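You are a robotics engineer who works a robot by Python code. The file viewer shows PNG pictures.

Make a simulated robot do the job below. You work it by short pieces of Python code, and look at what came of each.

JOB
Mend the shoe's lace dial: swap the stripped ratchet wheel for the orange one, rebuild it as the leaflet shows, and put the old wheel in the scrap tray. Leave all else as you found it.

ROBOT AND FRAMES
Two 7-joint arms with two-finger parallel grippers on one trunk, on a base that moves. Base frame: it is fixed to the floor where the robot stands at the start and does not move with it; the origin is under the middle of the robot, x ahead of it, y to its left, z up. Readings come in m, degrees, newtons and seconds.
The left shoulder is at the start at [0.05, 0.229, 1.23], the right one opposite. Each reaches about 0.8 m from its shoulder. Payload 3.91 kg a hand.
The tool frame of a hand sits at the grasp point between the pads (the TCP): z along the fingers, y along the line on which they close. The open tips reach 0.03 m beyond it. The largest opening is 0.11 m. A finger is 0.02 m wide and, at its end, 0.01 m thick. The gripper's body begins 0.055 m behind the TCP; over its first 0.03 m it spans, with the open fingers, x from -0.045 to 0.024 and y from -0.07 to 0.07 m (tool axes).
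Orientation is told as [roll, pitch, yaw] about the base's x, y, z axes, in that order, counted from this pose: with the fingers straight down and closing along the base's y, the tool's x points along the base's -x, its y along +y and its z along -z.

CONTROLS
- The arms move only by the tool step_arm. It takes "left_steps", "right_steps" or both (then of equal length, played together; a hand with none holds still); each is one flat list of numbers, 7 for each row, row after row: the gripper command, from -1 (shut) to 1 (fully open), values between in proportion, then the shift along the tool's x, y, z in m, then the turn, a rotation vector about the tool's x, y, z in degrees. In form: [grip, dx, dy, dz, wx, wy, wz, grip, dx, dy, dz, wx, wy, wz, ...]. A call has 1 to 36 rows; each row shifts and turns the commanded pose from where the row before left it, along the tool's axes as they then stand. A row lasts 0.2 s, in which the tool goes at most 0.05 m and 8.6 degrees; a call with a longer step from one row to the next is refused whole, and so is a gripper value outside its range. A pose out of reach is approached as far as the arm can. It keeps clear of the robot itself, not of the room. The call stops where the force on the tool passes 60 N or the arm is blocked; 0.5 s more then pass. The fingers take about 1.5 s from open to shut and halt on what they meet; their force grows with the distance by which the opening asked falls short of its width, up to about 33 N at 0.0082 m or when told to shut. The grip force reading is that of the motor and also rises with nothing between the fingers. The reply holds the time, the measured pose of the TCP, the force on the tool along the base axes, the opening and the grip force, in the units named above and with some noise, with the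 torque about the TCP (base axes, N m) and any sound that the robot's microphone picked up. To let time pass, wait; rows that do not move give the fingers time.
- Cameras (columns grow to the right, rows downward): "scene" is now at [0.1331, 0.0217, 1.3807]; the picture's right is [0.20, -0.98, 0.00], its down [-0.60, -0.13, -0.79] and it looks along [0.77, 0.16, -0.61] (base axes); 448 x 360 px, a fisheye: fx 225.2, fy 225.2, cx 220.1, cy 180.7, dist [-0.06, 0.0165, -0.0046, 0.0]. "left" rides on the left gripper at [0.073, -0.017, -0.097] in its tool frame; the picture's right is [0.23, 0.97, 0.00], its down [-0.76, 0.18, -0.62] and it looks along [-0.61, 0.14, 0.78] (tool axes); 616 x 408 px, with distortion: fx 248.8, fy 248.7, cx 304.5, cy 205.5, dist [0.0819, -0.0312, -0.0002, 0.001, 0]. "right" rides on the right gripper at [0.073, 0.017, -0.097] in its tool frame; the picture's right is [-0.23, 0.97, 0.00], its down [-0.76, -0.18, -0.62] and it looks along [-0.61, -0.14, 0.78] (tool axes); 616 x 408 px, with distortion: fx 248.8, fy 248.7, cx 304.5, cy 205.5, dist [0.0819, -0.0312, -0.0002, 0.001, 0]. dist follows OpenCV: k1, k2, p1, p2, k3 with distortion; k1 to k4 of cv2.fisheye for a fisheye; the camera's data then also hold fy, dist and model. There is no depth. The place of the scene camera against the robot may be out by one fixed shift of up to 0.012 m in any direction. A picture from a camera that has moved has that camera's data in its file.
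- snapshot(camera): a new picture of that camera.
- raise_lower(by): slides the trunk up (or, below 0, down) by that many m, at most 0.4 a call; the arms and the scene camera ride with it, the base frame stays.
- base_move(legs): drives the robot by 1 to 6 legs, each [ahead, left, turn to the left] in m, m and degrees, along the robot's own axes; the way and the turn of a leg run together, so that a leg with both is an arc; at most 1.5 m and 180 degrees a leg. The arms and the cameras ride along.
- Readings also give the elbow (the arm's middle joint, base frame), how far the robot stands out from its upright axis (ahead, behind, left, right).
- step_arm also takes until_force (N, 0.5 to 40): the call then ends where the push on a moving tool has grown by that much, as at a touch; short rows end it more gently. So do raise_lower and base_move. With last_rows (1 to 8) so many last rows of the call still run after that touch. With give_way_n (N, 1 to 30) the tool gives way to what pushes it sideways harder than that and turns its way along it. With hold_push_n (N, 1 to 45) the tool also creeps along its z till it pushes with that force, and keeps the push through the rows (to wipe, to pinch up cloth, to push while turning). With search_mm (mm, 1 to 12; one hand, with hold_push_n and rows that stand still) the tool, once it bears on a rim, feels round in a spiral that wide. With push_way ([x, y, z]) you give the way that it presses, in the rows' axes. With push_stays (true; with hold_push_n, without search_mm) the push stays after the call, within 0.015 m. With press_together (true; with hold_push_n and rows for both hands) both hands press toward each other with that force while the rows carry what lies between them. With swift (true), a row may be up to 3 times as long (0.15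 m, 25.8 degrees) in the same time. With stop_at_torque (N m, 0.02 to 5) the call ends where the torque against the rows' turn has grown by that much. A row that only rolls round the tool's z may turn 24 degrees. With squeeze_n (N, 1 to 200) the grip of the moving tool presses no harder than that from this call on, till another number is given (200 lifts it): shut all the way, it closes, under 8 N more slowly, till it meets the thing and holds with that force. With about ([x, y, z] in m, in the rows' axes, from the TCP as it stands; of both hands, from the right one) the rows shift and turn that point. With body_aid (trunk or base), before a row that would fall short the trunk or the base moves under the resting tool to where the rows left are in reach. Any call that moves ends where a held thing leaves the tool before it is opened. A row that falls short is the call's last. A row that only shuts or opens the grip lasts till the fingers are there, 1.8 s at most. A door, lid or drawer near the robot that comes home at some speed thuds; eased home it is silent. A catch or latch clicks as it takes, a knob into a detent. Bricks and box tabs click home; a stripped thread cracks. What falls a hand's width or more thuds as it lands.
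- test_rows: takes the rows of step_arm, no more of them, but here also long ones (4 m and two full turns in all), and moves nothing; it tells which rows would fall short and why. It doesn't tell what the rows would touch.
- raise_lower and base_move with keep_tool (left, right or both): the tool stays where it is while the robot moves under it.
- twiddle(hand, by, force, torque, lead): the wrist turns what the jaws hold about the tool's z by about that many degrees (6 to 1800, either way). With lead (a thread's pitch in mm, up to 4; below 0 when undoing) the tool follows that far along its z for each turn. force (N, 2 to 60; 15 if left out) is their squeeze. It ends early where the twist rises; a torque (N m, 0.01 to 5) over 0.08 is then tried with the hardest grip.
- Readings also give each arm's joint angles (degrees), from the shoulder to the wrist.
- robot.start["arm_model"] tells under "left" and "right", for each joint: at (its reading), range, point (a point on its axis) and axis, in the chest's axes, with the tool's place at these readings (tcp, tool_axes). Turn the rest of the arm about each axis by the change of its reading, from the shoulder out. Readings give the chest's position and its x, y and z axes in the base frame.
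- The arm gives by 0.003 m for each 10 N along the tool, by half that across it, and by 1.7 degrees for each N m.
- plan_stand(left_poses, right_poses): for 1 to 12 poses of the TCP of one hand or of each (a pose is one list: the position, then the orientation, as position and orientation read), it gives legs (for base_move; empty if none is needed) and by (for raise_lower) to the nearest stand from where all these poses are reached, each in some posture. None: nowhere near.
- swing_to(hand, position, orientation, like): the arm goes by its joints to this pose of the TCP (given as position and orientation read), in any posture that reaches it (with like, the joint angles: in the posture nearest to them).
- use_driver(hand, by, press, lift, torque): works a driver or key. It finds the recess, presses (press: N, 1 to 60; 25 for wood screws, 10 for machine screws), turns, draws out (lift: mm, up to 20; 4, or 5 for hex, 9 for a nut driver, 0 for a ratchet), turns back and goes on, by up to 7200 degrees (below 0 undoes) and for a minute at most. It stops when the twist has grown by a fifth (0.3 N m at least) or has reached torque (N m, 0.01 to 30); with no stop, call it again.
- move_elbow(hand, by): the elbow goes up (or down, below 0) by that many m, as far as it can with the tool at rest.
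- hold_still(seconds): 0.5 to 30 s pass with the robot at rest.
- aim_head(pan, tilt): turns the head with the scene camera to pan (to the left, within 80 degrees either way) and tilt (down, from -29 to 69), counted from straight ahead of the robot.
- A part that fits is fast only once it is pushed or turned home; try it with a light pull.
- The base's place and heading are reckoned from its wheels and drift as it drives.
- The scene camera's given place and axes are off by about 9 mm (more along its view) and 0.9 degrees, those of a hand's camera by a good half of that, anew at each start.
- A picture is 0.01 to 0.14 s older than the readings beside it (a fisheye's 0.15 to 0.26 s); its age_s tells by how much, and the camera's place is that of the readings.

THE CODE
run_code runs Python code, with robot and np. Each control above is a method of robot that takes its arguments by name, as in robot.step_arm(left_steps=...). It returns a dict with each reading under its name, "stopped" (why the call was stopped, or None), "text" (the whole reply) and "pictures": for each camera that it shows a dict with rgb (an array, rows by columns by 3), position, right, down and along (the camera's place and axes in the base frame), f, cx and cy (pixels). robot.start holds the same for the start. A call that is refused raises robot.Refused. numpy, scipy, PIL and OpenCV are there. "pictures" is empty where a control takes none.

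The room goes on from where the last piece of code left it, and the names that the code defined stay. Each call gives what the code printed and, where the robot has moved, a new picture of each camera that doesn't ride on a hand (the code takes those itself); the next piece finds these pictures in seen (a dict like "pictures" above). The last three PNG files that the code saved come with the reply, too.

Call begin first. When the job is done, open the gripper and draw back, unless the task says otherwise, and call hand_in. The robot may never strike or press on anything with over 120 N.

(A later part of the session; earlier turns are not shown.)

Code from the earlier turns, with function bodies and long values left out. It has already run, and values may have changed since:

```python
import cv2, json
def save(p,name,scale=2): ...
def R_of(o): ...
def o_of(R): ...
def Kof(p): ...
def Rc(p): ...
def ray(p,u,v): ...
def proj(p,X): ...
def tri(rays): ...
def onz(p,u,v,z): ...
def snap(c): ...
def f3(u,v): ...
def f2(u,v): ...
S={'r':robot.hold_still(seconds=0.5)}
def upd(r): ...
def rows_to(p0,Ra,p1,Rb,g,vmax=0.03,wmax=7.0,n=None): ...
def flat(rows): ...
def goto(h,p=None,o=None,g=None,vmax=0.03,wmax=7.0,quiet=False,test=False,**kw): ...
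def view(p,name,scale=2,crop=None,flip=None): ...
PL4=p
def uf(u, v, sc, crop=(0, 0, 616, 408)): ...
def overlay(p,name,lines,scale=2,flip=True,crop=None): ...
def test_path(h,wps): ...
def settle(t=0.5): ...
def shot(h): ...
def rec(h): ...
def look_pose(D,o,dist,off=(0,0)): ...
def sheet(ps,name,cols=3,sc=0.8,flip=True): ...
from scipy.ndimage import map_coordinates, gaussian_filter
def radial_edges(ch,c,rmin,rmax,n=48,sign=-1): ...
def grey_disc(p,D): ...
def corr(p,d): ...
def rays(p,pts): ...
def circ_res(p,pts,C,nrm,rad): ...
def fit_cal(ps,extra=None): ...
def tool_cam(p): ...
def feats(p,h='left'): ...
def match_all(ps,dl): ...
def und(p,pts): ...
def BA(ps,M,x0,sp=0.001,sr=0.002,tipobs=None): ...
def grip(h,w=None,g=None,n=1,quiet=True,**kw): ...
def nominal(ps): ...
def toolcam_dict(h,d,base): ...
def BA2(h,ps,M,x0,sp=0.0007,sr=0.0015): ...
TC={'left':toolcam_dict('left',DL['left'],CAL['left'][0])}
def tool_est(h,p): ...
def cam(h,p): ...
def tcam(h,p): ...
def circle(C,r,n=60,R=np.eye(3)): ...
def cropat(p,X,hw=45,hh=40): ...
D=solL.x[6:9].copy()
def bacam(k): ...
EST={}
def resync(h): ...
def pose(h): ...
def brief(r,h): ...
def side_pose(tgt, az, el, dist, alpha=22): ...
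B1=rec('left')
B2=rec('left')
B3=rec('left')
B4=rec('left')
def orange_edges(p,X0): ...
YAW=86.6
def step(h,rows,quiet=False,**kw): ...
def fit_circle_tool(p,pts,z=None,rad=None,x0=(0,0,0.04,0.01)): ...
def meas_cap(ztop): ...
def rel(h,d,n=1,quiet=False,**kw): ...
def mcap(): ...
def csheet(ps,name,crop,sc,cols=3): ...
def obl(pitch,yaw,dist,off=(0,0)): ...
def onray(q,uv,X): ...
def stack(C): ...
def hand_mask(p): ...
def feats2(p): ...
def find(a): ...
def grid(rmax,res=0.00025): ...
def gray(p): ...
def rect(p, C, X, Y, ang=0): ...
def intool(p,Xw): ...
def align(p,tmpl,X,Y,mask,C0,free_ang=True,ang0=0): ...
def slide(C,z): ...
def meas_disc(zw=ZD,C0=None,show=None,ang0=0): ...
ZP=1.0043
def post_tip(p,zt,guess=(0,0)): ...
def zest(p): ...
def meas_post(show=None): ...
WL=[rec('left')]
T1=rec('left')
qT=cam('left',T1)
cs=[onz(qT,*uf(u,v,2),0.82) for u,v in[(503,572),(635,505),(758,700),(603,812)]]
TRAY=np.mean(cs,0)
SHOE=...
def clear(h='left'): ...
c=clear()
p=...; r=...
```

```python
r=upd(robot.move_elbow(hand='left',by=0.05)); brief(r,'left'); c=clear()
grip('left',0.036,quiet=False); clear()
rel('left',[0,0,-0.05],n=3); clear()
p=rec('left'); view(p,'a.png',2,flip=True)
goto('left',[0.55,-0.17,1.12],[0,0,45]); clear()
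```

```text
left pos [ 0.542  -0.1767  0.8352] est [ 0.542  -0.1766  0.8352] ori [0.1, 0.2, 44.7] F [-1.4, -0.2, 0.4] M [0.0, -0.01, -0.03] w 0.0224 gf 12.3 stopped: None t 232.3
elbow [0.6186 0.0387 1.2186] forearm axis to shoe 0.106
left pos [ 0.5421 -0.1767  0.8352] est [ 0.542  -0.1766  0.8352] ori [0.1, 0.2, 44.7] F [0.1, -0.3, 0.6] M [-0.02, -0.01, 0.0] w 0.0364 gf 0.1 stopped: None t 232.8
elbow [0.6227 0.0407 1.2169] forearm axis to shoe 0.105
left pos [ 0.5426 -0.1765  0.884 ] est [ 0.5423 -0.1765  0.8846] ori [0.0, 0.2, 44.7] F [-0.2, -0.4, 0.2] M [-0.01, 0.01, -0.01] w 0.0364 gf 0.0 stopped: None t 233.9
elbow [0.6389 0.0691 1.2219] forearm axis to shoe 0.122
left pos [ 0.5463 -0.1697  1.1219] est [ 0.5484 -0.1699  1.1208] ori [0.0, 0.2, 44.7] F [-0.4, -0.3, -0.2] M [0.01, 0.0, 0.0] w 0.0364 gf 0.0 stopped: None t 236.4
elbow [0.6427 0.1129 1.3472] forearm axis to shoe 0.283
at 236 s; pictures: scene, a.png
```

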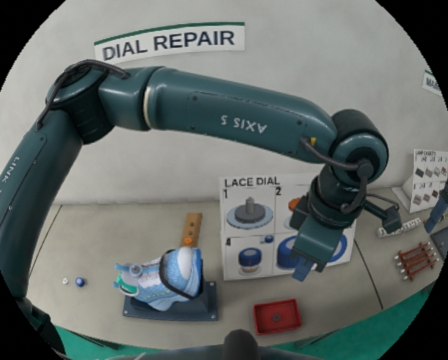

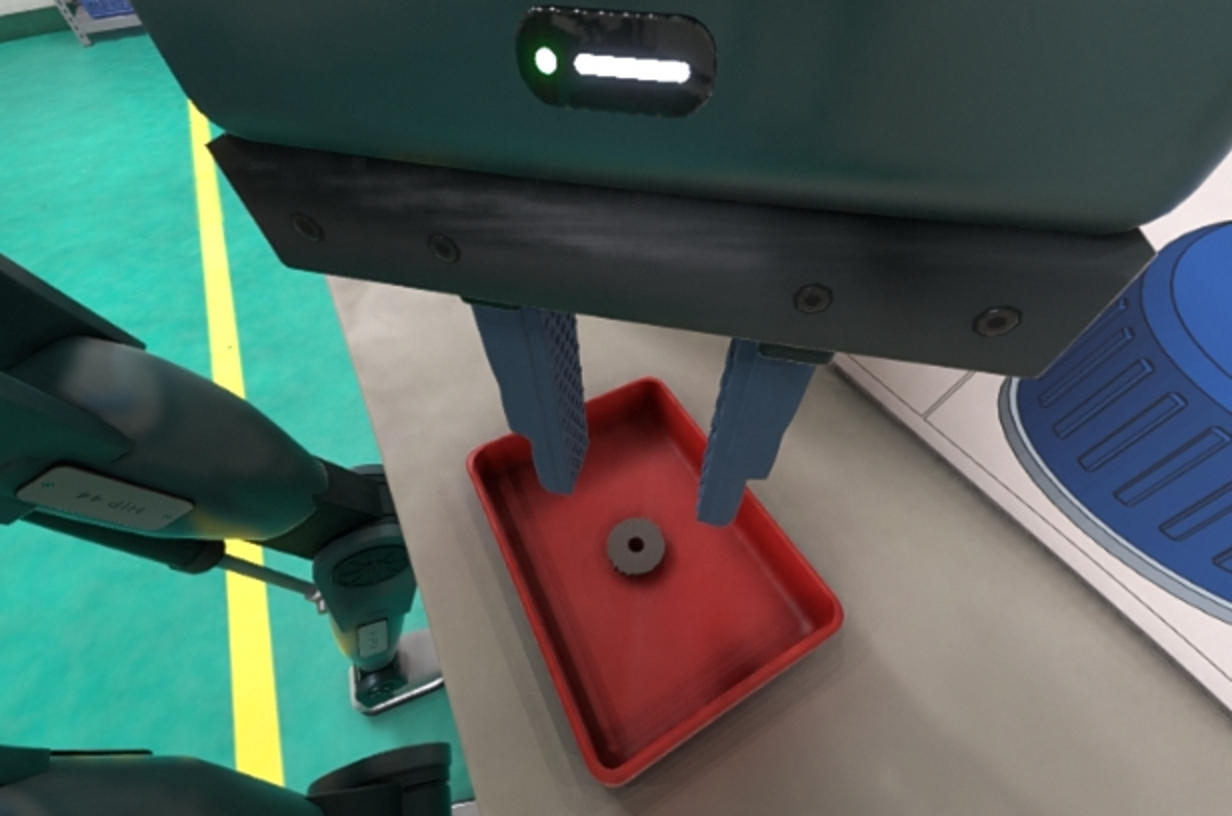

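```python
goto('left',[0.60,-0.02,1.13],[0,0,65],quiet=True)
goto('left',[D[0],D[1],1.11],[0,0,YAW],quiet=True)
BARE=[]
for z in [1.06,1.05,1.04]:
    goto('left',[0.6345,0.143,z],[0,0,YAW],vmax=0.012,quiet=True)
    p,C=meas_post(); p['post']=C; BARE.append(p)
overlay(tcam('left',p),'a.png',[(circle(C,0.0018),(0,255,0)),(circle(C+[0,0,0.0146],0.016),(0,255,0)),(circle(C+[0,0,0.0106],0.0105),(255,0,0)),(circle(C+[0,0,0.0106],0.003),(255,0,0)),(circle(C+[0,0,0.0146],0.0105),(255,255,0))],scale=12,crop=(255,105,345,195))
view(p,'b.png',12,crop=(255,105,345,195),flip=True)
```

```text
post tip in tool [-0.7728  2.2032 55.4943] est z 1.059920242493879 read z 1.0596053183911898
post tip in tool [-0.2083  1.0609 44.6958] est z 1.0496415107738366 read z 1.0480271350082695
post tip in tool [-0.3203  1.0814 35.8227] est z 1.0400990144906244 read z 1.0401581511465574
at 244 s; pictures: scene, a.png, b.png
```

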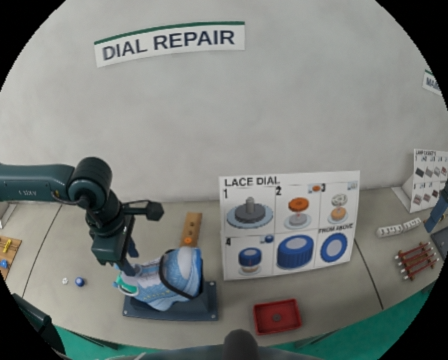

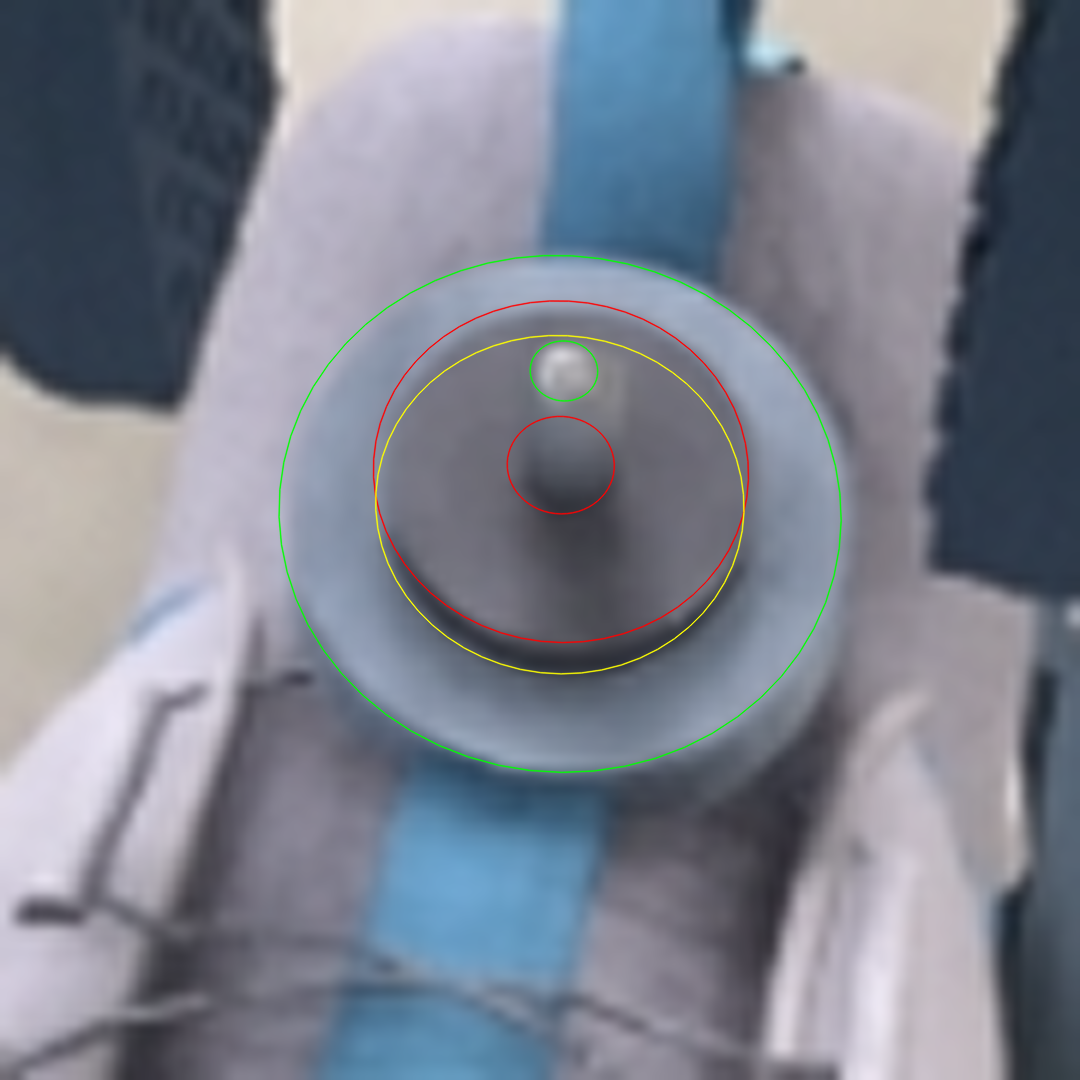

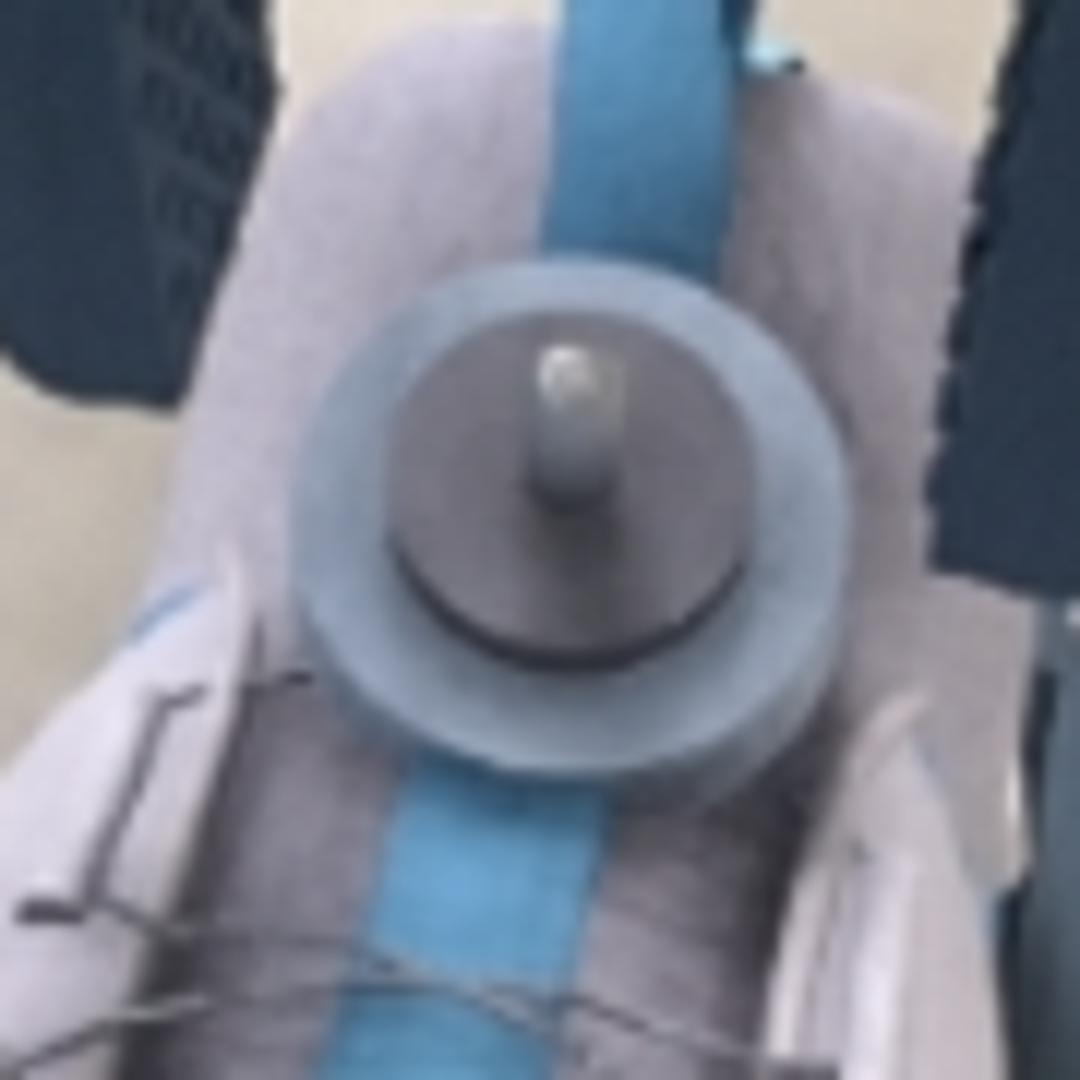

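```python
goto('left',[0.6345,0.143,1.10],[0,0,YAW],quiet=True)
goto('left',[0.72,0.18,1.11],[0,0,40],quiet=True)
goto('left',[0.83,0.10,1.08],[0,0,-10],quiet=True); clear()
goto('left',[0.8365,0.05,0.95],[0,0,-17],quiet=True); clear()
goto('left',[0.8365,0.0437,0.875],[0,0,-17],vmax=0.015); clear()
def orange_fit(p,zt,guess=(0,0)):
    q=TC['left']; img=np.asarray(p['rgb']).astype(float)
    c=proj(q,[guess[0],guess[1],zt])[0]
    # hole: dark blob in the red channel
    ch=gaussian_filter(img[...,0],0.5)
    sc_=249/np.linalg.norm(np.array([0,0,zt])-q['position'])
    m=((img[...,0]-img[...,2])>0.55*img[...,0])&(img[...,0]>0.75*np.percentile(img[int(c[1])-12:int(c[1])+12,int(c[0])-12:int(c[0])+12,0],90))
    n,lab,st,cen=cv2.connectedComponentsWithStats(m.astype(np.uint8))
    best=min([i for i in range(1,n) if st[i,4]>200],key=lambda i:np.linalg.norm(cen[i]-c)); c=cen[best]
    outer=radial_edges(ch,c,0.0085*sc_,0.0145*sc_,n=120)
    a,sa=fit_circle_tool(p,outer,z=zt); b,sb=fit_circle_tool(p,outer,rad=0.0115)
    cc=proj(q,a[:3])[0]
    inner=radial_edges(ch,cc,0.002*sc_,0.005*sc_,n=36,sign=1)
    hcen,sh=fit_circle_tool(p,inner,z=zt,x0=(a[0],a[1],zt,0.003))
    print('outer',a*1000,round(sa,2),'| by size',b*1000,'| hole',hcen*1000,round(sh,2))
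    return a,hcen
ZO=0.819
def meas_or(show=None):
    p=rec('left'); zt=zest(p)-ZO; a,hc=orange_fit(p,zt)
    if show: overlay(tcam('left',p),show,[(circle(a[:3],a[3]),(0,0,255)),(circle(hc[:3],hc[3]),(0,255,0)),(circle([0,0,0.03],0.012),(255,255,255))],scale=9,crop=(235,110,365,215))
    return p,a,hc
p,a,hc=meas_or('a.png'); OR=[(p,a,hc)]
```

```text
elbow [0.6475 0.3381 1.2942] forearm axis to shoe 0.282
elbow [0.6682 0.2852 1.2295] forearm axis to shoe 0.185
left pos [0.8359 0.0439 0.8766] est [0.8364 0.0437 0.8754] ori [-0.1, 0.1, -16.9] F [0.2, -0.3, 0.2] M [0.01, 0.01, 0.0] w 0.0364 gf 0.1 stopped: None t 251.3
elbow [0.6667 0.2568 1.1919] forearm axis to shoe 0.144
outer [-0.6455  0.3099 56.5036 11.4375] 0.3 | by size [-1.0719  0.3802 57.3886 11.5   ] | hole [-0.8022  0.335  56.5036  3.1757] 0.08
at 252 s; pictures: scene, a.png
```

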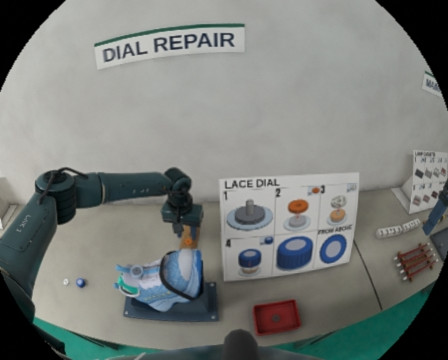

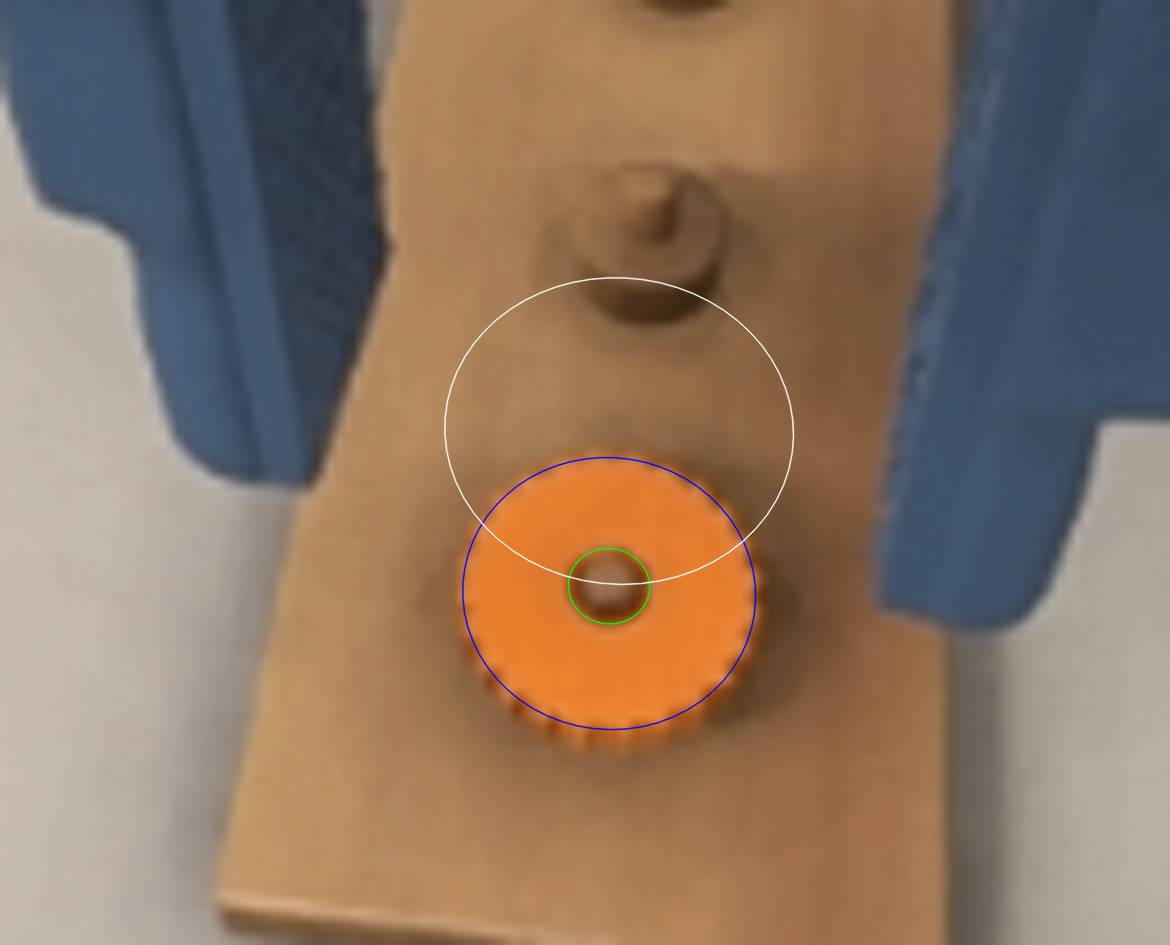

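```python
ZO=0.8187
rel('left',[hc[0],hc[1],0.018],n=3,until_force=3); clear()
p,a,hc=meas_or(); OR.append((p,a,hc))
rel('left',[hc[0],hc[1],hc[2]-0.0253],n=4,until_force=3); clear()
p,a,hc=meas_or('a.png'); OR.append((p,a,hc))
rs=[]
for b in (B1,B2,B3,B4)+tuple(o[0] for o in OR):
    zt=tool_est('left',b)[0][2]-ZO; g=intool(b,[0.8367,0.0437,ZO]); a_,h_=orange_fit(b,zt,g[:2])
    T,R=tool_est('left',b); o=T+R@TC['left']['position']; d=T+R@h_[:3]-o; rs.append((o,d/np.linalg.norm(d)))
print(tri(rs))
```

```text
left pos [0.8375 0.0434 0.8572] est [0.8373 0.0437 0.8573] ori [-0.1, 0.1, -16.9] F [0.0, 0.4, 0.5] M [-0.02, 0.03, 0.02] w 0.0364 gf 0.1 stopped: None t 253.0
elbow [0.6631 0.2512 1.1788] forearm axis to shoe 0.135
outer [ 0.0496  0.7535 38.3978 11.463 ] 0.58 | by size [-0.2003  0.7965 38.8627 11.5   ] | hole [-0.0719  0.9611 38.3978  3.1967] 0.08
left pos [0.8379 0.0442 0.8433] est [0.8377 0.0446 0.8441] ori [-0.2, 0.1, -16.9] F [1.7, 0.2, -0.1] M [0.0, 0.01, 0.0] w 0.0364 gf 0.1 stopped: None t 254.7
elbow [0.6647 0.247  1.1704] forearm axis to shoe 0.128
outer [ 0.3766 -0.3674 25.2984 11.577 ] 0.85 | by size [ 0.8889 -0.4485 24.4285 11.5   ] | hole [ 0.0822 -0.4411 25.2984  3.1859] 0.08
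outer [  6.5717 -34.637  211.7936  11.3193] 0.24 | by size [  5.4401 -34.9894 216.8605  11.5   ] | hole [  6.2306 -34.6384 211.7936   3.2874] 0.07
outer [  1.4713 -17.4625 130.8465  11.3876] 0.17 | by size [  0.7217 -17.5109 133.1792  11.5   ] | hole [  1.4213 -17.4349 130.8465   3.1519] 0.1
outer [ 6.5002 -4.3316 64.5211 11.528 ] 0.3 | by size [ 6.6725 -4.3515 64.1081 11.5   ] | hole [ 6.4011 -4.1719 64.5211  3.2061] 0.13
outer [ -0.5534 -11.1073  58.9952  11.4923] 0.34 | by size [ -0.6056 -11.1063  59.1053  11.5   ] | hole [ -0.8514 -11.0506  58.9952   3.1806] 0.07
outer [-0.8913  0.3556 57.0145 11.4662] 0.31 | by size [-1.1224  0.3937 57.4942 11.5   ] | hole [-1.0482  0.3828 57.0145  3.1842] 0.09
outer [ 0.2361  0.7234 38.0494 11.433 ] 0.58 | by size [-0.216   0.8012 38.8901 11.5   ] | hole [ 0.1186  0.9317 38.0494  3.1908] 0.08
outer [ 0.4314 -0.3672 25.204  11.5683] 0.85 | by size [ 0.8862 -0.4392 24.4317 11.5   ] | hole [ 0.1371 -0.4408 25.204   3.1848] 0.08
(array([0.8366, 0.0438, 0.8209]), [0.0009039758946446952, 0.00023639544269075659, 0.0005872850305450648, 0.0003943605866291283, 0.0005514635902730334, 0.00027180200247255165, 0.0003417785448403602])
at 255 s; pictures: scene, a.png
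```

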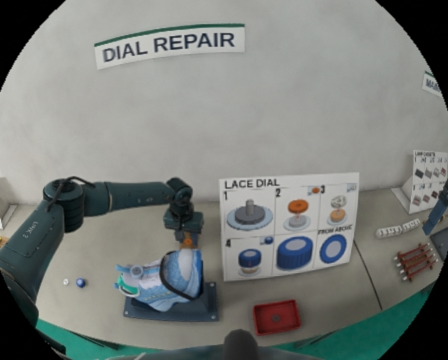

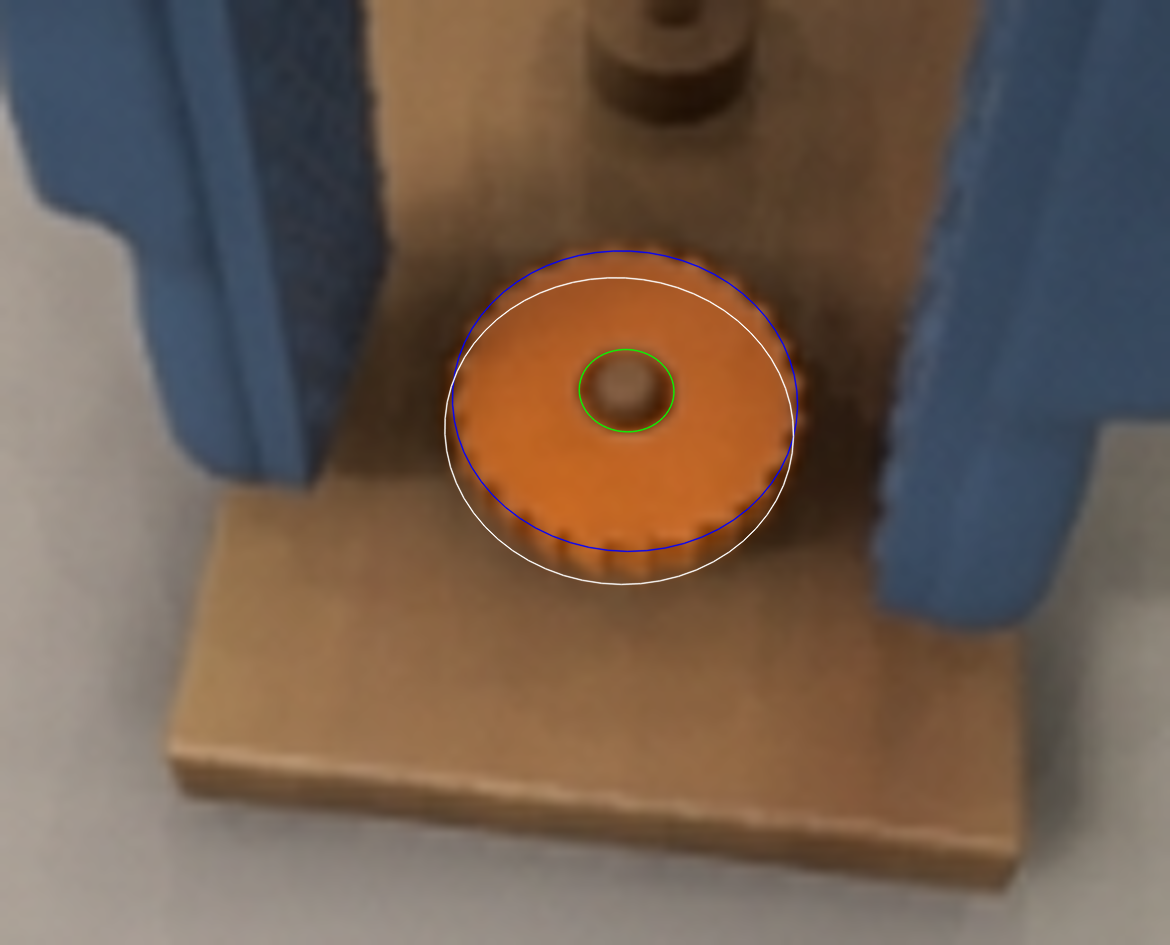

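```python
rel('left',[0,0,-0.012],n=2)
grip('left',0.010,quiet=False)
p,a,hc=meas_or()
r=rel('left',[0,0,0.012],n=16,until_force=2.0); clear()
r=settle(1); brief(r,'left')
TOUCH=rec('left'); view(TOUCH,'a.png',9,crop=(235,110,365,215),flip=True); print(tool_est('left',TOUCH)[0])
```

```text
left pos [0.8381 0.043  0.8557] est [0.8378 0.0443 0.856 ] ori [-0.1, 0.0, -16.9] F [1.0, -0.1, 0.1] M [0.02, 0.0, 0.0] w 0.0364 gf 0.1 stopped: None t 256.0
left pos [0.8384 0.0426 0.8558] est [0.8378 0.0443 0.856 ] ori [-0.1, 0.1, -16.8] F [-0.2, -0.6, 0.6] M [0.0, 0.01, -0.06] w 0.0126 gf 0.0 stopped: None t 257.8
outer [ 5.5473 -0.0854 37.162  10.3409] 3.7 | by size [-2.5115  1.3129 53.1599 11.5   ] | hole [ 5.1959  0.3209 37.162   3.8762] 1.39
left pos [0.8382 0.044  0.8478] est [0.8382 0.044  0.8478] ori [-0.1, 0.1, -16.8] F [0.5, 0.7, 0.7] M [0.0, -0.03, 0.02] w 0.0096 gf 0.1 stopped: stopped in row 12 (left hand): the force on the tool changed by as much as was asked; the commanded pose now lies on the row's line, as far along as the tool got t 261.1
    ["stopped in row 12 (left hand): the force on the tool changed by as much as was asked; the commanded pose now lies on the row's line, as far along as the tool got"]
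elbow [0.6636 0.2496 1.1725] forearm axis to shoe 0.130
left pos [0.8383 0.044  0.8478] est [0.8382 0.044  0.8478] ori [-0.1, 0.0, -16.8] F [-0.7, -0.1, -0.2] M [0.03, 0.0, -0.02] w 0.0096 gf 0.1 stopped: None t 262.1
[0.8383 0.0447 0.8487]
at 263 s; pictures: scene, a.png
```

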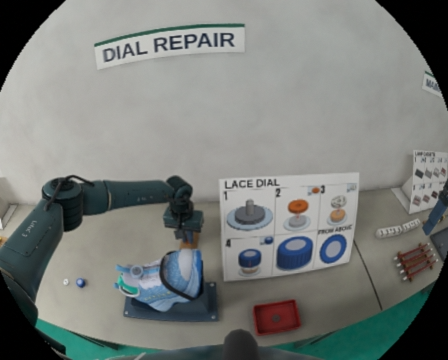

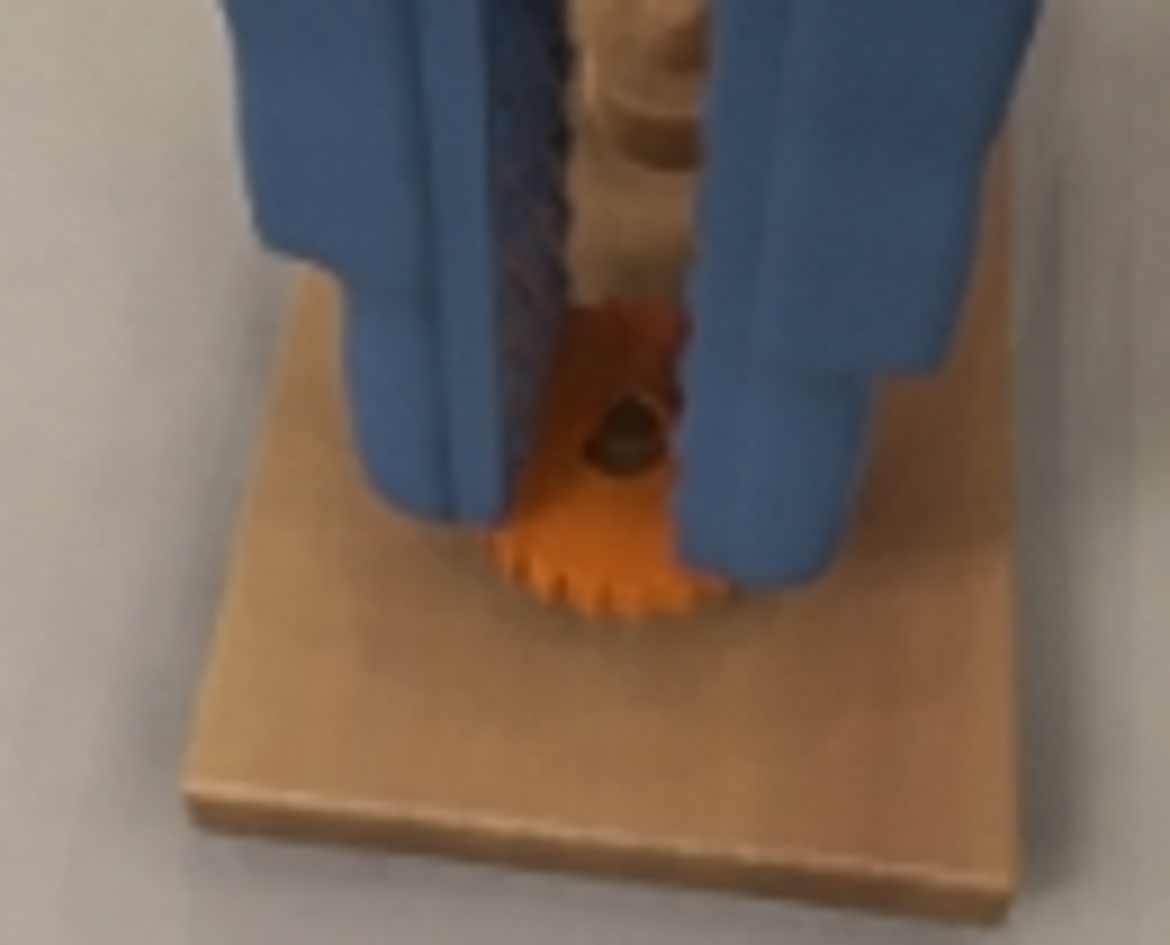

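```python
ZO=0.8183
EST['left']['p'][2]=0.8483
rel('left',[0,0,-0.005],n=1)
grip('left',0.036,n=2)
p,a,hc=meas_or()
rel('left',[hc[0],hc[1],hc[2]-0.0256],n=3,until_force=3); clear()
p,a,hc=meas_or('a.png'); print(pose('left')[0])
```

```text
left pos [0.8382 0.042  0.8538] est [0.8382 0.043  0.8536] ori [-0.1, 0.0, -16.8] F [-0.6, -0.2, 0.6] M [-0.01, -0.03, -0.02] w 0.0096 gf 0.0 stopped: None t 263.1
outer [ 1.1971 -0.2258 35.2344 11.4345] 0.6 | by size [ 0.7608 -0.1552 36.0402 11.5   ] | hole [ 0.9335 -0.2183 35.2344  3.2177] 0.14
left pos [0.8382 0.0433 0.8453] est [0.8376 0.0431 0.8444] ori [-0.1, 0.0, -16.8] F [-0.2, 0.5, -0.3] M [-0.02, -0.03, 0.02] w 0.0357 gf 0.0 stopped: None t 265.7
elbow [0.6629 0.2467 1.1735] forearm axis to shoe 0.128
outer [ 0.4321  0.9132 26.3654 11.555 ] 0.81 | by size [ 0.7989  0.849  25.737  11.5   ] | hole [-0.0083  0.7939 26.3654  3.2347] 0.17
[0.8376 0.0431 0.8444]
at 266 s; pictures: scene, a.png
```

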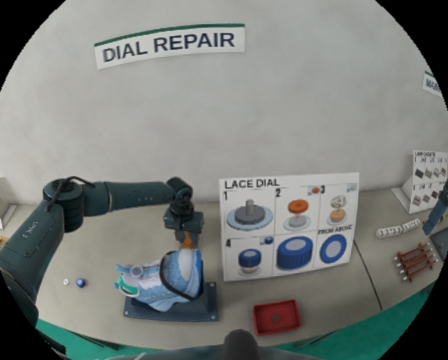

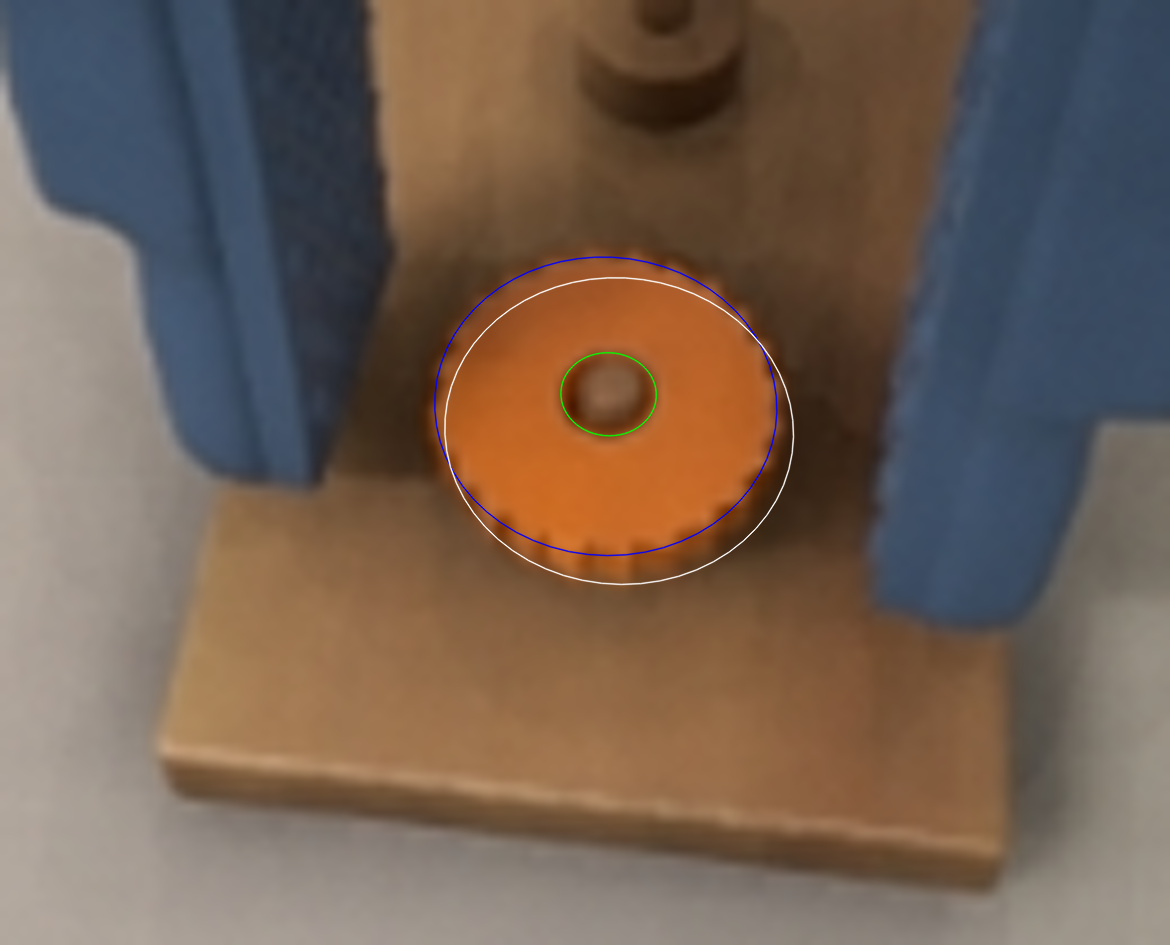

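```python
rel('left',[0,0.0008,0.0005],n=1)
p,a,hc=meas_or(); ORZ=hc[2]
r=grip('left',g=-1,n=2,quiet=False,squeeze_n=18)
r=settle(1.0); brief(r,'left')
OL=[rec('left')]
for dz in [0.004,0.006,0.02]:
    r=rel('left',[0,0,-dz],n=3,until_force=5); OL.append(rec('left'))
    if r['stopped']: break
csheet(OL,'a.png',(260,110,340,195),7,cols=2)
for p in OL: orange_fit(p,ORZ)
```

```text
left pos [0.8379 0.0445 0.8424] est [0.8378 0.0441 0.8435] ori [-0.1, 0.0, -16.8] F [0.5, -1.2, 0.5] M [0.0, 0.01, -0.03] w 0.0357 gf 0.1 stopped: None t 266.6
outer [ 0.4091 -0.2255 25.0587 11.5459] 0.81 | by size [ 0.7156 -0.2745 24.5391 11.5   ] | hole [ 0.0135 -0.3358 25.0587  3.2213] 0.16
left pos [0.8379 0.0446 0.8423] est [0.8378 0.0441 0.8435] ori [-0.1, 0.1, -16.8] F [-0.1, -0.2, 0.2] M [-0.01, 0.01, -0.02] w 0.0223 gf 15.9 stopped: None t 268.5
left pos [0.8379 0.0446 0.8423] est [0.8378 0.0441 0.8435] ori [-0.1, 0.0, -16.8] F [0.7, -0.9, -0.5] M [-0.02, 0.01, 0.02] w 0.0223 gf 16.2 stopped: None t 269.5
left pos [0.8367 0.0447 0.8483] est [0.8376 0.0442 0.8477] ori [-0.1, 0.0, -16.8] F [-0.5, -1.0, -0.2] M [-0.01, 0.01, 0.01] w 0.0223 gf 15.9 stopped: None t 271.1
left pos [0.8373 0.0451 0.8542] est [0.8375 0.0444 0.8538] ori [-0.1, 0.1, -16.8] F [-1.0, -0.5, 0.4] M [-0.01, 0.02, 0.0] w 0.0223 gf 15.5 stopped: None t 272.5
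left pos [0.8371 0.0451 0.8733] est [0.8375 0.0445 0.8737] ori [-0.1, 0.1, -16.8] F [0.4, -0.1, -0.5] M [0.01, 0.01, 0.04] w 0.0223 gf 16.0 stopped: None t 274.3
outer [ 0.8892 -0.3582 25.0587 12.0189] 1.42 | by size [ 4.1944 -0.8851 19.4192 11.5   ] | hole [-0.2688  0.0697 25.0587  3.2509] 0.2
outer [ 1.0285 -0.3983 25.0587 11.9375] 1.7 | by size [ 3.8291 -0.8441 20.2714 11.5   ] | hole [-0.1148  0.0451 25.0587  3.1469] 0.36
outer [ 1.4939 -0.301  25.0587 11.841 ] 1.67 | by size [ 3.6808 -0.654  21.2975 11.5   ] | hole [ 0.0715  0.02   25.0587  3.1959] 0.53
outer [ 2.2615 -0.5286 25.0587 11.7482] 3.57 | by size [ 3.8507 -0.7831 22.2974 11.5   ] | hole [ 0.4084 -0.0543 25.0587  3.5258] 2.0
at 275 s; pictures: scene, a.png
```

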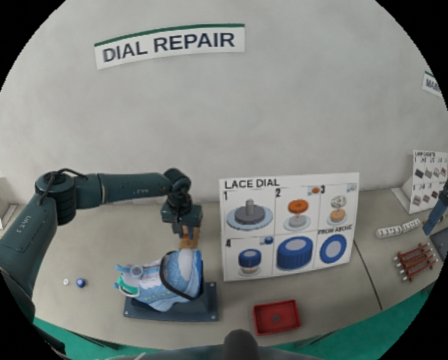

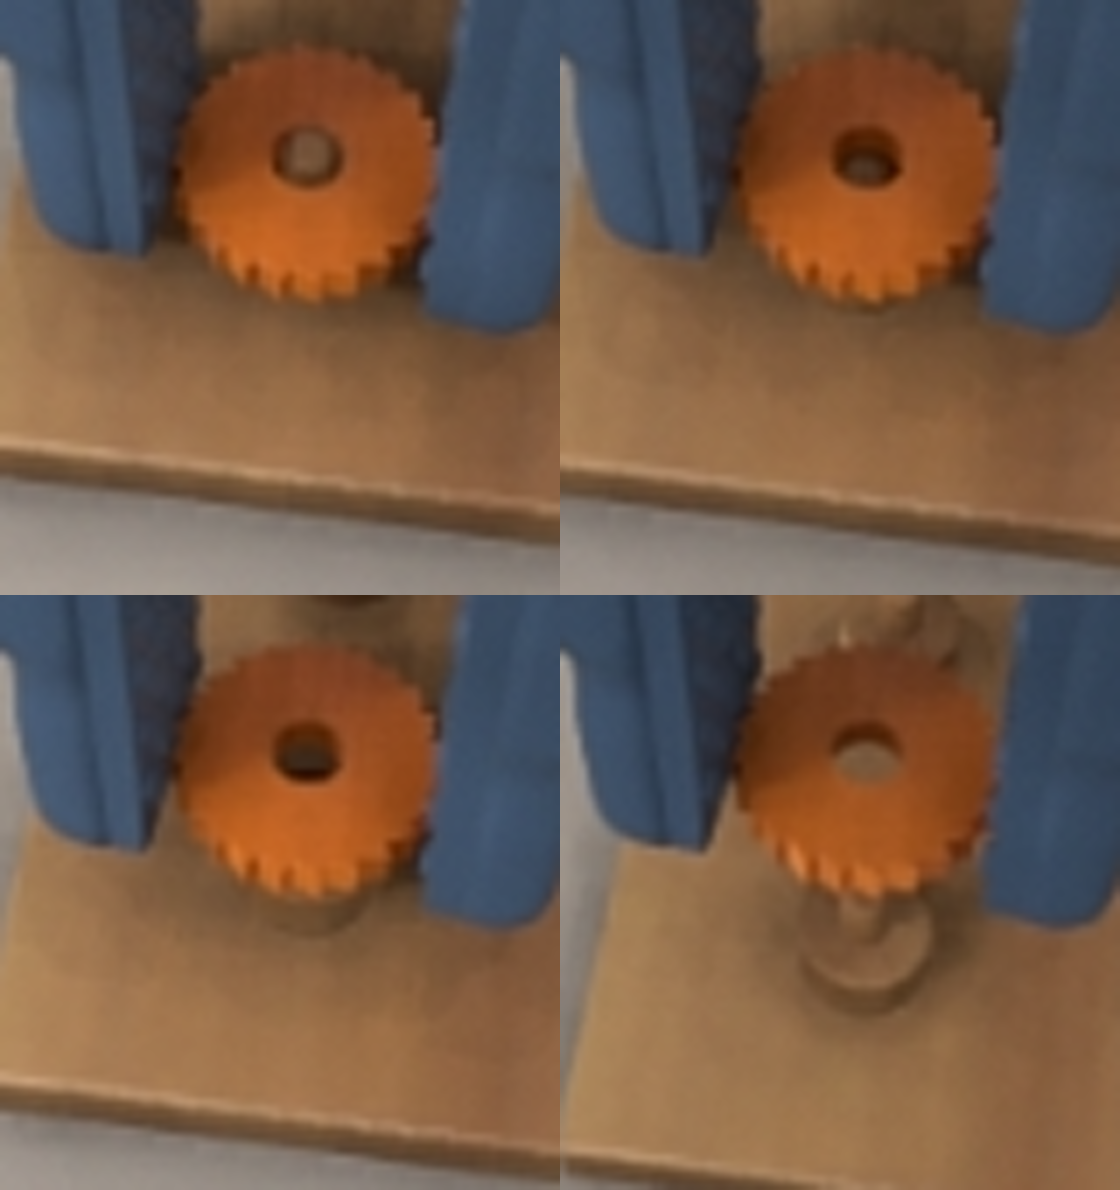

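```python
goto('left',[0.8365,0.05,0.95],[0,0,-17],quiet=True,vmax=0.02)
pw=rec('left')
goto('left',[0.83,0.10,1.08],[0,0,-10],quiet=True,vmax=0.02)
goto('left',[0.72,0.18,1.11],[0,0,40],quiet=True,vmax=0.02,wmax=5)
goto('left',[0.6342,0.143,1.10],[0,0,YAW],vmax=0.02,wmax=5)
view(PL4,'a.png',14,crop=(312,108,392,168),flip=True)
view(B3,'b.png',20,crop=(268,110,318,155),flip=True)
```

```text
left pos [0.6341 0.1426 1.0997] est [0.6342 0.1429 1.0999] ori [-0.1, 0.3, 86.8] F [-0.7, -0.6, 0.9] M [0.01, -0.03, -0.02] w 0.0223 gf 16.7 stopped: None t 283.6
at 284 s; pictures: scene, a.png, b.png
```

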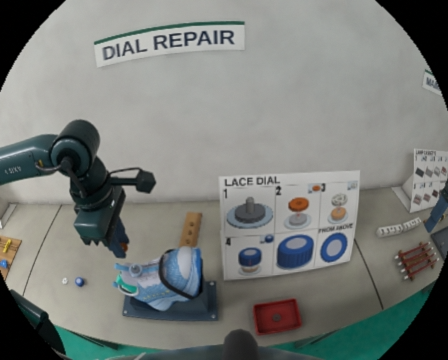

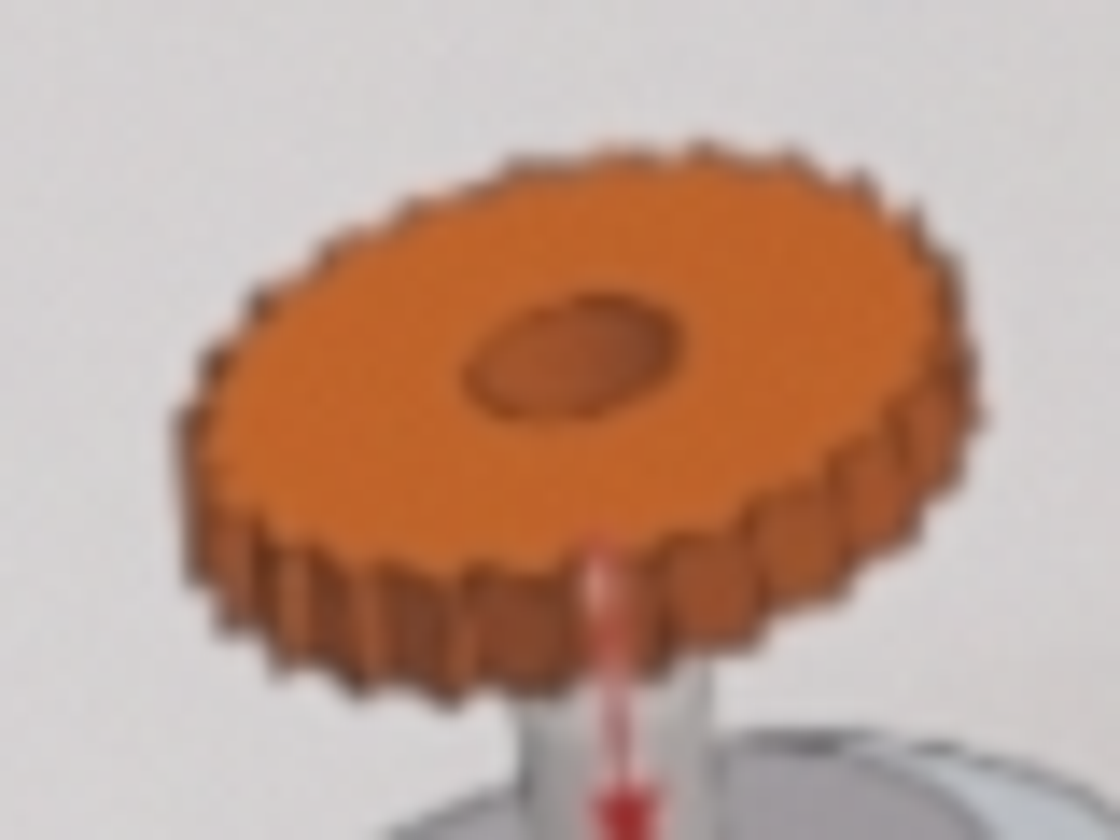

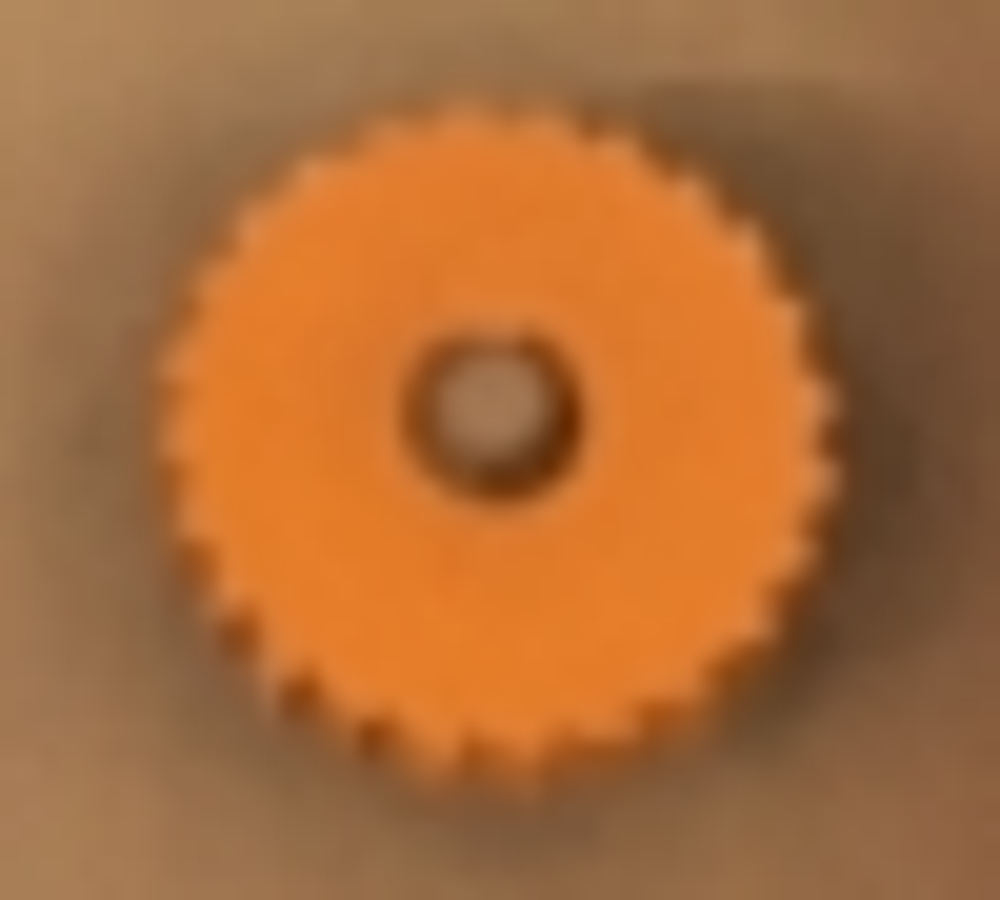

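```python
ZF=0.9897
def edge_fit(p,C0,arcs,ret=False):
    # arcs: list of (dz_above_flange, radius, a0, a1, sign, halfwidth) ; fits x,y at fixed depth C0[2]
    q=TC['left']; g=gray(p); C=np.array(C0,float)
    for it in range(4):
        A=[];b=[]
        for dz,r,a0,a1,sg,hw in arcs:
            an=np.radians(np.arange(a0,a1+1,4.)); rs=np.arange(-hw,hw+1e-9,0.00005)
            for a in an:
                u=np.array([np.cos(a),np.sin(a),0]); P=C+[0,0,-dz]+np.outer(r+rs,u)
                uv=proj(q,P); v=map_coordinates(g,[uv[:,1],uv[:,0]],order=1); v=gaussian_filter(v,6,mode='nearest')
                gr=np.gradient(v)*sg; i=np.argmax(gr); A.append(u[:2]); b.append(rs[i])
        A=np.array(A);b=np.array(b); w=np.ones(len(b))
        for k in range(5):
            d=np.linalg.lstsq(A*w[:,None],b*w,rcond=None)[0]; res=b-A@d; w=1/np.sqrt(1+(res/0.0002)**2)
        C[:2]+=d
    return (C,np.median(np.abs(res)),np.mean(res)) 
FULL=[(0.0033,0.0103,110,250,1,0.0012),(0.0,0.0103,-70,70,1,0.0012)]
NEAR=[(0.0,0.0103,-50,58,1,0.0015)]
for p in BARE:
    zt=p['post'][2]+ZP-ZF; g0=np.r_[p['post'][:2],zt]
    print('post',p['post'][:2]*1000,'full',[np.array(v)*1000 for v in edge_fit(p,g0,FULL)],'near',[np.array(v)*1000 for v in edge_fit(p,g0,NEAR)])
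for p in WL[2:6]:
    zt=tool_est('left',p)[0][2]-ZF; print('WL near',[np.array(v)*1000 for v in edge_fit(p,[0,0,zt],NEAR)])
def meas_spool(show=None,arcs=NEAR,guess=(0,0),extra=[]):
    p=rec('left'); zt=zest(p)-ZF; C,e,_=edge_fit(p,[guess[0],guess[1],zt],arcs); print('axis in tool',C*1000,'err %.2f'%(e*1000),'z est %.4f read %.4f'%(pose('left')[0][2],tool_est('left',p)[0][2]))
    if show: overlay(tcam('left',p),show,[(circle(C,0.016),(0,255,0)),(circle(C,0.0103),(255,255,0)),(circle(C-[0,0,ZP-ZF],0.0018),(0,255,255))]+extra,scale=12,crop=(255,105,345,195))
    return p,C
HOLE=np.array([-0.00015,0.00005,0.0251])
goto('left',[0.6338,0.143,1.055],[0,0,YAW],vmax=0.012)
p,C=meas_spool('a.png',extra=[(circle(HOLE,0.0032),(255,255,255))])
```

```text
post [-0.7728  2.2032] full [array([-0.4906,  1.5645, 70.0943]), np.float64(0.29945450139319835), np.float64(0.3277777777777753)] near [array([-0.1256,  1.8891, 70.0943]), np.float64(0.09873917024562275), np.float64(0.04750414251382852)]
post [-0.2083  1.0609] full [array([ 0.0447,  0.5728, 59.2958]), np.float64(0.2748961214757234), np.float64(0.2937499999999975)] near [array([ 0.3656,  0.8295, 59.2958]), np.float64(0.09786002053339547), np.float64(0.004584994250550864)]
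post [-0.3203  1.0814] full [array([-0.251 ,  0.4829, 50.4227]), np.float64(0.3032897480886287), np.float64(0.3097222222222197)] near [array([ 0.0571,  0.7463, 50.4227]), np.float64(0.05144938017339305), np.float64(0.026848104566774805)]
WL near [array([ 0.8282, -0.3504, 40.1375]), np.float64(0.055193234747449076), np.float64(-0.02908248991733315)]
WL near [array([ 0.7909, -0.1482, 42.6184]), np.float64(0.09733352815286525), np.float64(0.011004348006137839)]
WL near [array([ 0.038 , -0.7319, 46.3396]), np.float64(0.05060405921671543), np.float64(-0.000698710064795849)]
WL near [array([-0.051 , -0.7043, 53.2428]), np.float64(0.054678625060903686), np.float64(0.0029295746547986804)]
left pos [0.6331 0.143  1.0544] est [0.6337 0.143  1.0549] ori [0.0, -0.3, 86.6] F [0.3, 0.4, -0.1] M [-0.03, 0.01, -0.02] w 0.0223 gf 15.7 stopped: None t 284.8
axis in tool [ 0.381  -1.4527 65.4632] err 0.10 z est 1.0549 read 1.0556
at 285 s; pictures: scene, a.png
```

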